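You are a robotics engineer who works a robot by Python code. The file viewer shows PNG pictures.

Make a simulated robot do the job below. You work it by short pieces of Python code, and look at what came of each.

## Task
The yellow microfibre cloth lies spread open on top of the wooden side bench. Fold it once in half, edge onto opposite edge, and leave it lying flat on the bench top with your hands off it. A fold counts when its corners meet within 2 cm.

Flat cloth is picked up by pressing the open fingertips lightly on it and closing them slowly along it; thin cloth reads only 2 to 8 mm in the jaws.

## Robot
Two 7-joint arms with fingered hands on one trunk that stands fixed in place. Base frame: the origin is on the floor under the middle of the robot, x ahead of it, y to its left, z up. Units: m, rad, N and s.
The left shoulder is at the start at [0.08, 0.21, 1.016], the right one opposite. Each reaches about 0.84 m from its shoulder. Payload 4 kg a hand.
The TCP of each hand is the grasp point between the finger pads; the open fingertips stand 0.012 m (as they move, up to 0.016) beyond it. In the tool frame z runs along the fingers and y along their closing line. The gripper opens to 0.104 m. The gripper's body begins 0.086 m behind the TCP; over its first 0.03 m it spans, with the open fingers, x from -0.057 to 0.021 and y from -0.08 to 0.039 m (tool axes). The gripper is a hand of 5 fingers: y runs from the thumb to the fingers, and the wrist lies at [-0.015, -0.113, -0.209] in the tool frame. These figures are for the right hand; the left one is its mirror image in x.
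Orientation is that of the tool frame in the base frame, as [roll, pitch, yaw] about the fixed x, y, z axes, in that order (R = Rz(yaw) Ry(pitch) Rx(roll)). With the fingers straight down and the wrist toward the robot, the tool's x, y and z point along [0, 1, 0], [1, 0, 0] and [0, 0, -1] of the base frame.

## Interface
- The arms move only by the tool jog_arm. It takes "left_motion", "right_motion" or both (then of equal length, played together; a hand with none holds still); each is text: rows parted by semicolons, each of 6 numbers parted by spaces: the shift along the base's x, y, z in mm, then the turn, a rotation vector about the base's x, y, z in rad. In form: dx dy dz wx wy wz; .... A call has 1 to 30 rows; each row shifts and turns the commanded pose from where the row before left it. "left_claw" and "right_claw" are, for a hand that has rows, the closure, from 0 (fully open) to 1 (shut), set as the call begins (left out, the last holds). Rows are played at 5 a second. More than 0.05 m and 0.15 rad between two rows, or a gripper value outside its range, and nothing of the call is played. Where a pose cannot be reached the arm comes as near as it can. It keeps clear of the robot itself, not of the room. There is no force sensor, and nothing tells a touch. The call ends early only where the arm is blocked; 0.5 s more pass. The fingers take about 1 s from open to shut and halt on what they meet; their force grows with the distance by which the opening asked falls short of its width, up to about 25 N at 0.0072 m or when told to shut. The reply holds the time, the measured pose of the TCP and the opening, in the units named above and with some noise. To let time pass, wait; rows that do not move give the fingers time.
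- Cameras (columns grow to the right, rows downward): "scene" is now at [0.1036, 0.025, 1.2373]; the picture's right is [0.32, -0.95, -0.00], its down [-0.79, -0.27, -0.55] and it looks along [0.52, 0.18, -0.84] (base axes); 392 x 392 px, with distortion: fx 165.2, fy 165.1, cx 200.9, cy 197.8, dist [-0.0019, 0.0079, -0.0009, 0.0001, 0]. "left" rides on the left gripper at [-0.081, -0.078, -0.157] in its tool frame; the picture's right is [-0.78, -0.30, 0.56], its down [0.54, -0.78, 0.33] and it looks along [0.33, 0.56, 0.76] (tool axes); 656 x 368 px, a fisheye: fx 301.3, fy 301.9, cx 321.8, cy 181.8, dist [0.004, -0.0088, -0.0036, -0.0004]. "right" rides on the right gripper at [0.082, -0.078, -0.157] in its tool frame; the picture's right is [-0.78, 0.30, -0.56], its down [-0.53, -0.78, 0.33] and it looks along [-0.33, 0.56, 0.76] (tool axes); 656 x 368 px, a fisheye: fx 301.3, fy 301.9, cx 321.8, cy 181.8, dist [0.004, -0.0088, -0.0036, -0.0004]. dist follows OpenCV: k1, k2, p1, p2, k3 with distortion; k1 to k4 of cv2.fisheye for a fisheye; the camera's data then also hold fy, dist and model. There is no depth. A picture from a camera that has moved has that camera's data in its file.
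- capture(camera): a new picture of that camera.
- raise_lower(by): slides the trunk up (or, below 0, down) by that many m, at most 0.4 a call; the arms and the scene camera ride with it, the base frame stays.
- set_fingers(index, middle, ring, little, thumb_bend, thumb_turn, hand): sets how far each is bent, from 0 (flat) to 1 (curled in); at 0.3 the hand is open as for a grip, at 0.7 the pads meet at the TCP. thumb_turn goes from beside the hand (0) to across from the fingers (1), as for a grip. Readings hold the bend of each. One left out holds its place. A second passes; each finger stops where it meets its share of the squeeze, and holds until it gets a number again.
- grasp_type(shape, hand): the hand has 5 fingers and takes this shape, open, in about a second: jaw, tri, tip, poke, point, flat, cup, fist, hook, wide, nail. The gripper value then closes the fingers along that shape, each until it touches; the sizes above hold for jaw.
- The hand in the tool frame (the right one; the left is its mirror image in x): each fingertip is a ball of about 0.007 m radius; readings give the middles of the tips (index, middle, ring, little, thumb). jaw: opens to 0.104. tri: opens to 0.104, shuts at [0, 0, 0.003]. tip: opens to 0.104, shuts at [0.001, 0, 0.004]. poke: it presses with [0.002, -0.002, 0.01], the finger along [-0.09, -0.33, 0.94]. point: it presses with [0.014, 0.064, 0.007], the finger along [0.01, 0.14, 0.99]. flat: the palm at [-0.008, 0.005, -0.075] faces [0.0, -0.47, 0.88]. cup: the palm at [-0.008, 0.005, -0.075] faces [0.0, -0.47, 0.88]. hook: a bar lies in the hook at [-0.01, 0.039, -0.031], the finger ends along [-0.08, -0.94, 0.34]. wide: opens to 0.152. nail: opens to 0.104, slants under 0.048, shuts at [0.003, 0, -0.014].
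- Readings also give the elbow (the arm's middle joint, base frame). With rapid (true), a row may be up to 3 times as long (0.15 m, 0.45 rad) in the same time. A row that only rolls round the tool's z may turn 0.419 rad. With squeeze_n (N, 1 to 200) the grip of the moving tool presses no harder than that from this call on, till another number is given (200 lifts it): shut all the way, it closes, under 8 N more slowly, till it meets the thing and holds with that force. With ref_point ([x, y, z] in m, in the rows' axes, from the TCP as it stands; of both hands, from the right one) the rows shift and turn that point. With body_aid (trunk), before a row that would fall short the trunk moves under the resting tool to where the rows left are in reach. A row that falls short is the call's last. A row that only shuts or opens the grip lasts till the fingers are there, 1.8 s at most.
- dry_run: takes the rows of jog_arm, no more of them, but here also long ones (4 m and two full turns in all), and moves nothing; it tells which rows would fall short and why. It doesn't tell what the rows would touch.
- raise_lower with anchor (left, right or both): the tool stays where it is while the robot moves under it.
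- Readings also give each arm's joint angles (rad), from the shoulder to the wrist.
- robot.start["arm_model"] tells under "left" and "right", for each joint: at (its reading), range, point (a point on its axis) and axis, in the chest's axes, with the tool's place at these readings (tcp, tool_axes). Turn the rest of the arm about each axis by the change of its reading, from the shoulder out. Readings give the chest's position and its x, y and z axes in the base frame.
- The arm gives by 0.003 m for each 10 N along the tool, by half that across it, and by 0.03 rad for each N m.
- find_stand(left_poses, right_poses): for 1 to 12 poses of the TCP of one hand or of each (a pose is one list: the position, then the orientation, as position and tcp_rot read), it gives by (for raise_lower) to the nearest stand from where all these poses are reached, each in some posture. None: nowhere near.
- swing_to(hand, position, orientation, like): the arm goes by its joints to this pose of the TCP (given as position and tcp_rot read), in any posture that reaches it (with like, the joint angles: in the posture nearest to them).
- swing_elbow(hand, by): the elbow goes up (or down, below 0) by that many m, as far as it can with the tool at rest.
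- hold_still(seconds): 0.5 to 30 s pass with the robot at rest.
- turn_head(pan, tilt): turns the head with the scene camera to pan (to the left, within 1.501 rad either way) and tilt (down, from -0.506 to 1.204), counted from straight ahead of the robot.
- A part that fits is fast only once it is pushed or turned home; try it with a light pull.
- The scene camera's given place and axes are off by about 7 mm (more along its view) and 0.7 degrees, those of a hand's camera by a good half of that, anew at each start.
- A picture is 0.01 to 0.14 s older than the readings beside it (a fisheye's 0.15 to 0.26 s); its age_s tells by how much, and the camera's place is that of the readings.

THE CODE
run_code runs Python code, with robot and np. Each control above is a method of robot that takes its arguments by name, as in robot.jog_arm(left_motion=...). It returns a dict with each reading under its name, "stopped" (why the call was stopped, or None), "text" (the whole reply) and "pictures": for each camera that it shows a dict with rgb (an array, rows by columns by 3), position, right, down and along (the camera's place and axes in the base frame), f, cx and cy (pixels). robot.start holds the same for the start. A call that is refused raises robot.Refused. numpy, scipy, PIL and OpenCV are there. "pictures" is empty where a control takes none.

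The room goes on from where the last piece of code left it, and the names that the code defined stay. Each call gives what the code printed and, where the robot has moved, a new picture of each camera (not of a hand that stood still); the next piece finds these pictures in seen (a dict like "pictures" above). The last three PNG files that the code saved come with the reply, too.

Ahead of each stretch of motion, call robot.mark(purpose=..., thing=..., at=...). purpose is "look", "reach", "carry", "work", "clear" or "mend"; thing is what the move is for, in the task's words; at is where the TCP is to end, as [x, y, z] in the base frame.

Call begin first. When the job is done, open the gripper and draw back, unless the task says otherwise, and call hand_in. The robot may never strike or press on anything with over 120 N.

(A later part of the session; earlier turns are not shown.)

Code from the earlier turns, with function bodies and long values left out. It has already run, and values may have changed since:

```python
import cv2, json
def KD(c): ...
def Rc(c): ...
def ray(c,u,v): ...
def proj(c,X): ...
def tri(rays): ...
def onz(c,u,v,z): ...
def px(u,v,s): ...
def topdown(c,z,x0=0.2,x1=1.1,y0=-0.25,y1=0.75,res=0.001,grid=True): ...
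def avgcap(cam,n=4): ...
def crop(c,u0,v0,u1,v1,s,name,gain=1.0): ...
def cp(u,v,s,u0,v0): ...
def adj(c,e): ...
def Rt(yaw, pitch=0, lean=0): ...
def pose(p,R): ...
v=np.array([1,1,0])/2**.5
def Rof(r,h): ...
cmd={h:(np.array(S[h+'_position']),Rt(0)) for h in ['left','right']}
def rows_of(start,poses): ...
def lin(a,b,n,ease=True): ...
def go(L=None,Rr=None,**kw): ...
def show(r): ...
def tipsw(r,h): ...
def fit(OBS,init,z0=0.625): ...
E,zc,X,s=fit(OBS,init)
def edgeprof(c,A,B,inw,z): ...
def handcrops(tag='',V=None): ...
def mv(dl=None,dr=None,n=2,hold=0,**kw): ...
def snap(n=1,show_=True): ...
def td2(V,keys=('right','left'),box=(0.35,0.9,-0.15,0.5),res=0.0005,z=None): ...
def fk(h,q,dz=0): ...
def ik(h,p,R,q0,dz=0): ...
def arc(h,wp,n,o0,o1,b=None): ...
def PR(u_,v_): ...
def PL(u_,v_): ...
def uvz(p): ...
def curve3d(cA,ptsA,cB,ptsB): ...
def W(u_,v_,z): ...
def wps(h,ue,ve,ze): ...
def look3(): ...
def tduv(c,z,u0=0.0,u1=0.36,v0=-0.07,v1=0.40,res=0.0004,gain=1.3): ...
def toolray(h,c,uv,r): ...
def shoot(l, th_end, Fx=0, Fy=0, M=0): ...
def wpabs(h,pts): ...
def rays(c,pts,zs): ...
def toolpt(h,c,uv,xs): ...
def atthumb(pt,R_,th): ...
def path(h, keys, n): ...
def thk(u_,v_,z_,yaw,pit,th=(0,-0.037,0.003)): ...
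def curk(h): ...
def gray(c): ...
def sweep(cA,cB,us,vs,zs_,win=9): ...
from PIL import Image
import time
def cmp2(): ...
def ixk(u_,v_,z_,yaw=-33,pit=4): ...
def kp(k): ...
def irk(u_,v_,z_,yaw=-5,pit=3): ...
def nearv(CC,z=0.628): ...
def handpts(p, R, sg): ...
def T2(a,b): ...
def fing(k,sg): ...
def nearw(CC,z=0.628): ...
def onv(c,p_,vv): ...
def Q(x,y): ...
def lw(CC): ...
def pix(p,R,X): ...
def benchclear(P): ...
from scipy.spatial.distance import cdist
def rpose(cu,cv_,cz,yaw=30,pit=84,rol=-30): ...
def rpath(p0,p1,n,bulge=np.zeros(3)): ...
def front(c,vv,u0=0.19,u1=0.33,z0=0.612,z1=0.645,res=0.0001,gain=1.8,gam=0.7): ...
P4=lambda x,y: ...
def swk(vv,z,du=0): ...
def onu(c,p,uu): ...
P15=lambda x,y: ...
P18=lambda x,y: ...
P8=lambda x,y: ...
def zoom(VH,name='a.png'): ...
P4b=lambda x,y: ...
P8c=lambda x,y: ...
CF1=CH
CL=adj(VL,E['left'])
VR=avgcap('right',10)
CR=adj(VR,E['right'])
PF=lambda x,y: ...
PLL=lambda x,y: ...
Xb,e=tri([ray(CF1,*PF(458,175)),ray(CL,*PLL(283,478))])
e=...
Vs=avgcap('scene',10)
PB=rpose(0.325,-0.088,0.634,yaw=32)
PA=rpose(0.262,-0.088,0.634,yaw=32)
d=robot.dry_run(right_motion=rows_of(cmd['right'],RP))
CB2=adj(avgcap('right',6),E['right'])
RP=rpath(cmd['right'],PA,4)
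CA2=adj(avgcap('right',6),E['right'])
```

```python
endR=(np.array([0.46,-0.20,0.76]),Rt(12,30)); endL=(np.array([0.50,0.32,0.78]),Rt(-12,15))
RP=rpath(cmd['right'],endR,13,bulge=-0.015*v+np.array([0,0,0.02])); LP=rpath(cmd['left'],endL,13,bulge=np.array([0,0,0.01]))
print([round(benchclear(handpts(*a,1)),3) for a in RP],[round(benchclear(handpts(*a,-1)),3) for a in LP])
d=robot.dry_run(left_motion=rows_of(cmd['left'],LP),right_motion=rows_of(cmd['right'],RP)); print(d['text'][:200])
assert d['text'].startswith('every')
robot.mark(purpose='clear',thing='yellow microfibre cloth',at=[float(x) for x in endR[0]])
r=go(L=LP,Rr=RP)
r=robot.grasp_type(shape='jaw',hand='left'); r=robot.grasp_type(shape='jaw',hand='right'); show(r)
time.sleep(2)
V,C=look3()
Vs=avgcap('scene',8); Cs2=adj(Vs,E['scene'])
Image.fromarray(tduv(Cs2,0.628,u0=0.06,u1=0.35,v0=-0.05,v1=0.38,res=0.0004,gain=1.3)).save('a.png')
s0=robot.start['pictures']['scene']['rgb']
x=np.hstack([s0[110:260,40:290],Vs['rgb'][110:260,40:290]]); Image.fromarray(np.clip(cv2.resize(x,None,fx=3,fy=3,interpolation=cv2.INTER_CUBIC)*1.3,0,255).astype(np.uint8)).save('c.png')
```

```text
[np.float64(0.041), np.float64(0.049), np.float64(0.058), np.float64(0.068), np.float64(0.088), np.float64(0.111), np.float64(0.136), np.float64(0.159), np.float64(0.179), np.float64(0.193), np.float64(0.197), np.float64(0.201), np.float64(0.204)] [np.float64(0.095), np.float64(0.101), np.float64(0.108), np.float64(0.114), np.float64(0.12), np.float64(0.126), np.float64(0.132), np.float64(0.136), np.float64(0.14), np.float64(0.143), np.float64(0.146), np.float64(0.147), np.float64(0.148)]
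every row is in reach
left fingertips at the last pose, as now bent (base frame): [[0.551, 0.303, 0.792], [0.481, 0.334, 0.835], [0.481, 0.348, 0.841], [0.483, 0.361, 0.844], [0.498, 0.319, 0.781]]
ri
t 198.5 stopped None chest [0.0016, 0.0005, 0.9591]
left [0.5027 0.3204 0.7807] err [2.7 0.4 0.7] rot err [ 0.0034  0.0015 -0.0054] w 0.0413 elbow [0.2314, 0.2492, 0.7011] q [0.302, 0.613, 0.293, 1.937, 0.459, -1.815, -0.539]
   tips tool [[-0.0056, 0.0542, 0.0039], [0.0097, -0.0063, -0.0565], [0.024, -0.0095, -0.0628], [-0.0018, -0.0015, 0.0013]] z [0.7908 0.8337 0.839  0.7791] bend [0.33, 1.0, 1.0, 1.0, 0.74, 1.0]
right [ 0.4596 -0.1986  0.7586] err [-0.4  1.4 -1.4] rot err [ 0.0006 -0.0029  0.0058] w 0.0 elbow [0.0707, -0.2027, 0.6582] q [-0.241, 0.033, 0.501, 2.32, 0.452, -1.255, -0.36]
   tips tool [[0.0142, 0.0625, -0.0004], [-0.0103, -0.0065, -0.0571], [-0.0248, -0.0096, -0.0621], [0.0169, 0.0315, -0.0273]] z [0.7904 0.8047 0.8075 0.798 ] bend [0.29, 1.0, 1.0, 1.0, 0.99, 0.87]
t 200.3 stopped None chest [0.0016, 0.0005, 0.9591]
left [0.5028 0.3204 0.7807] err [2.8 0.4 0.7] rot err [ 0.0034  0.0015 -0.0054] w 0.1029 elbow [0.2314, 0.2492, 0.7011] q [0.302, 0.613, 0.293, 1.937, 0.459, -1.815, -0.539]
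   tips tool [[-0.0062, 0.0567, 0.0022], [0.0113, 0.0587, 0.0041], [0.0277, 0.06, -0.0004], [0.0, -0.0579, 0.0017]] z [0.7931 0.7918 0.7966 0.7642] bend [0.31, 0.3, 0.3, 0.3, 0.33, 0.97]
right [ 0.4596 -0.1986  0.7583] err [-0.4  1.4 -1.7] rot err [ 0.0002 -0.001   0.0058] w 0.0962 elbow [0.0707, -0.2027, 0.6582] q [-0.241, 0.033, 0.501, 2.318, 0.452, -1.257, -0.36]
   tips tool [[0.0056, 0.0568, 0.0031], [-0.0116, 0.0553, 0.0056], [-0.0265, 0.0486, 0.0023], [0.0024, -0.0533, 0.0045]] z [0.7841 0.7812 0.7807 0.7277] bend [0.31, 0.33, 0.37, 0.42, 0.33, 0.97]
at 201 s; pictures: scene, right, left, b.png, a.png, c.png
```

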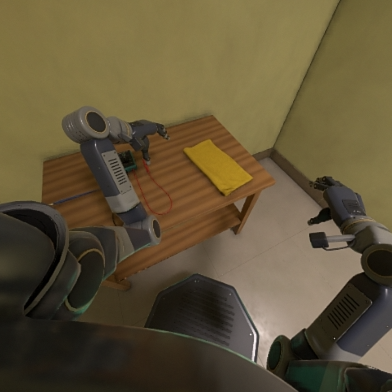

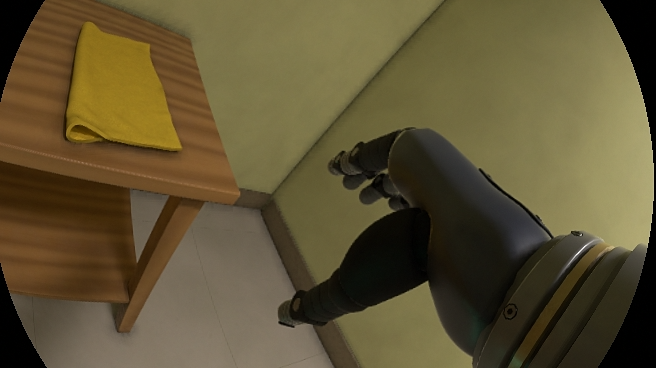

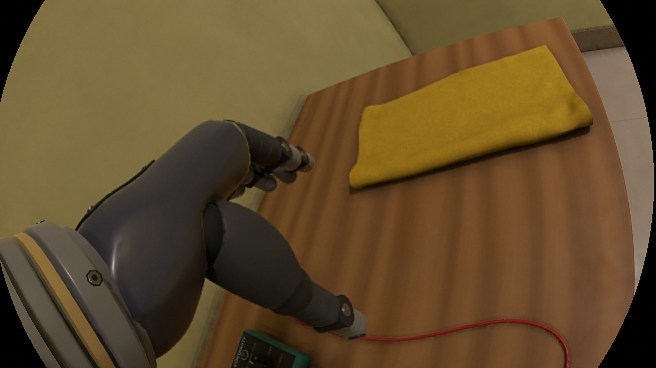

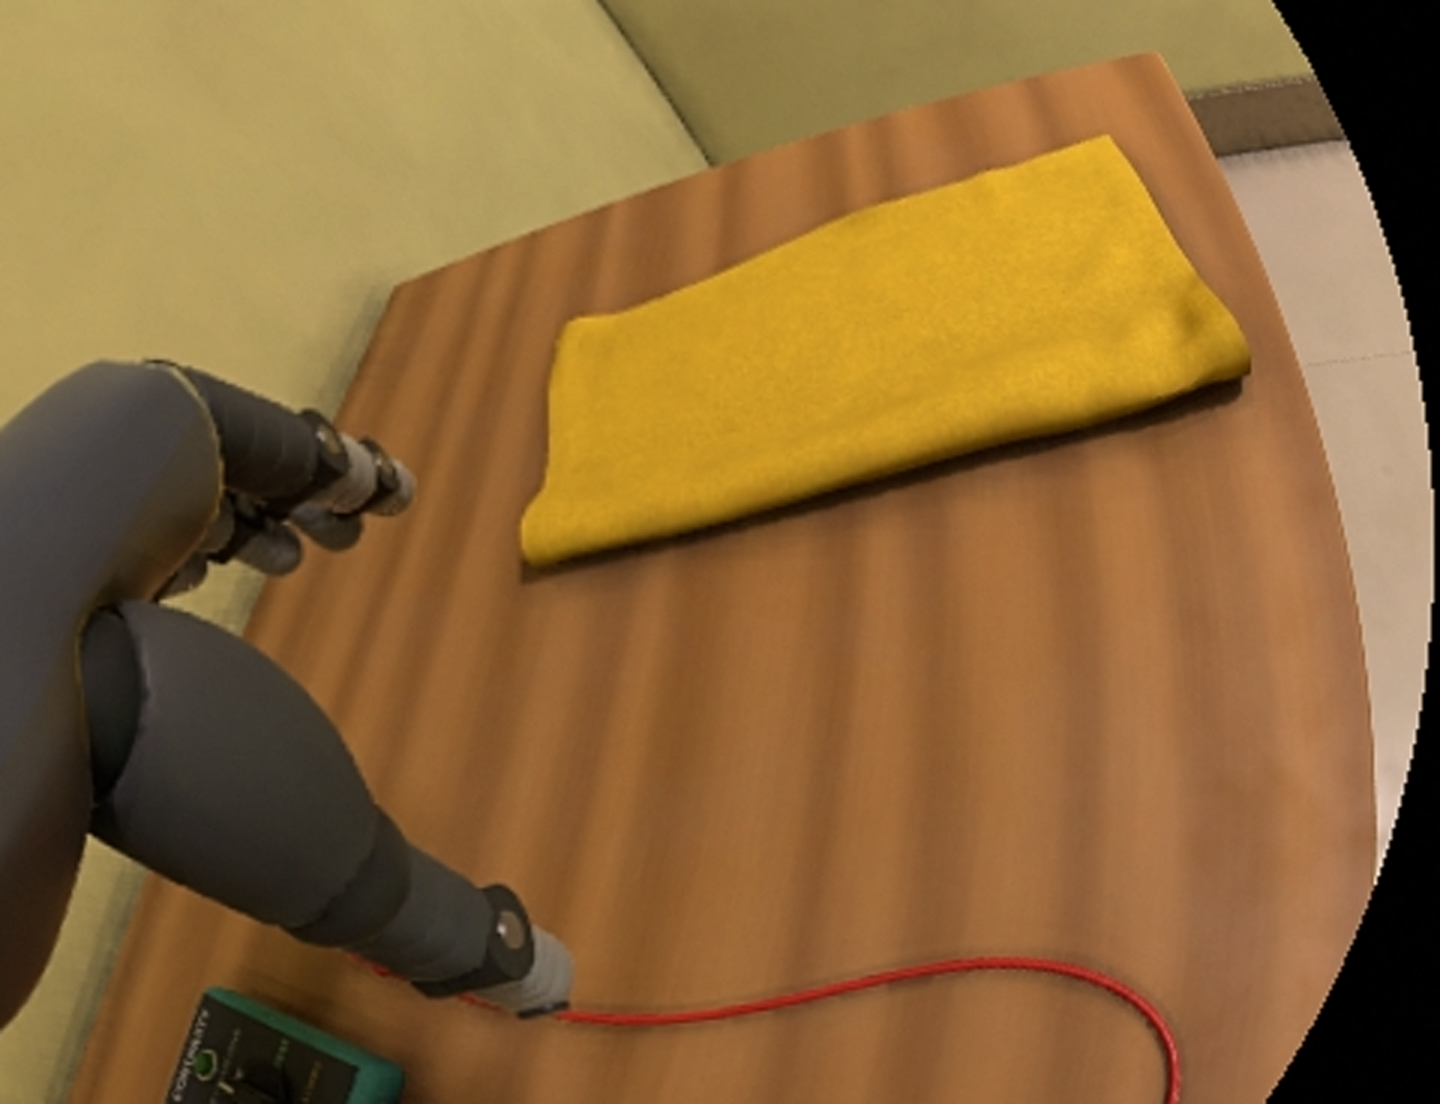

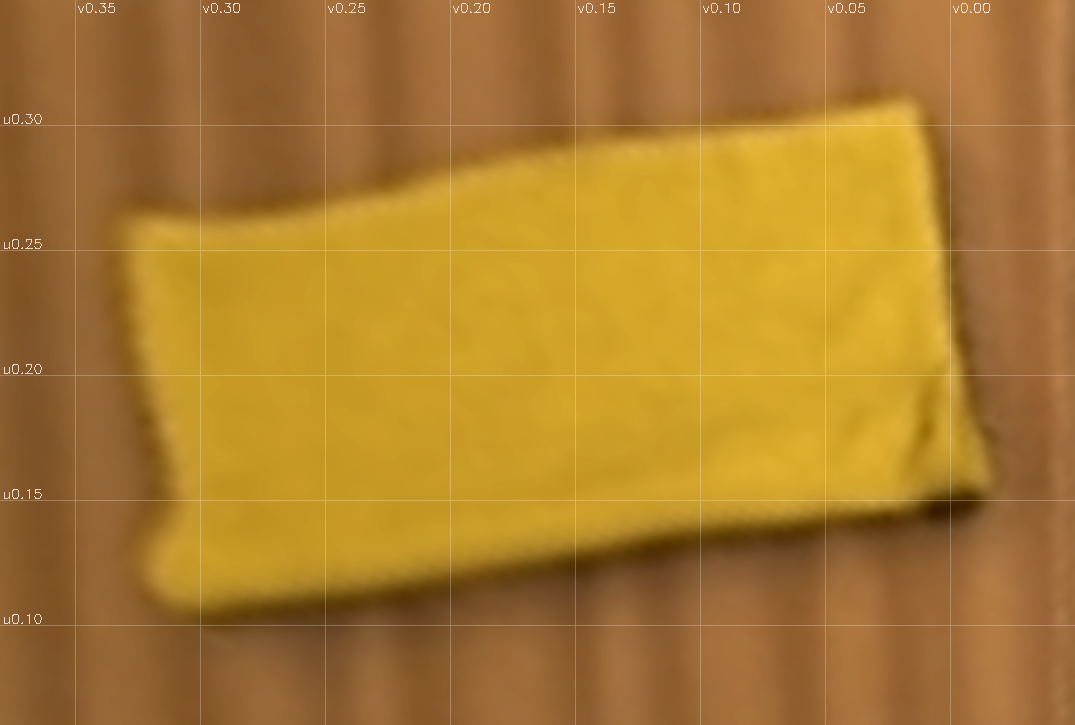

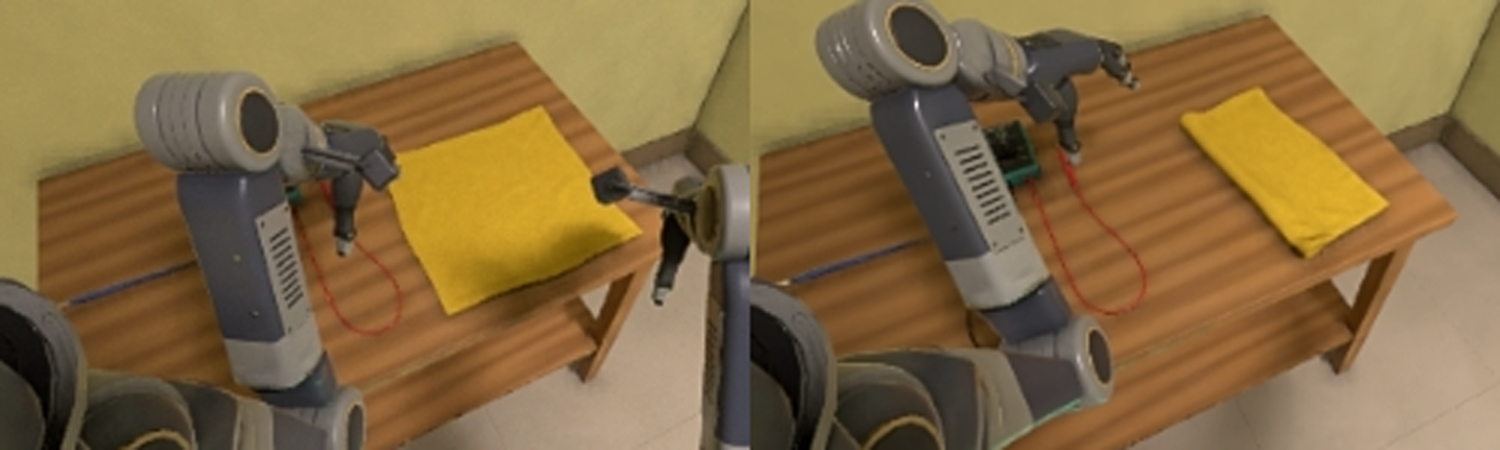

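Request:
hand_in()

```text
Handed in.
```

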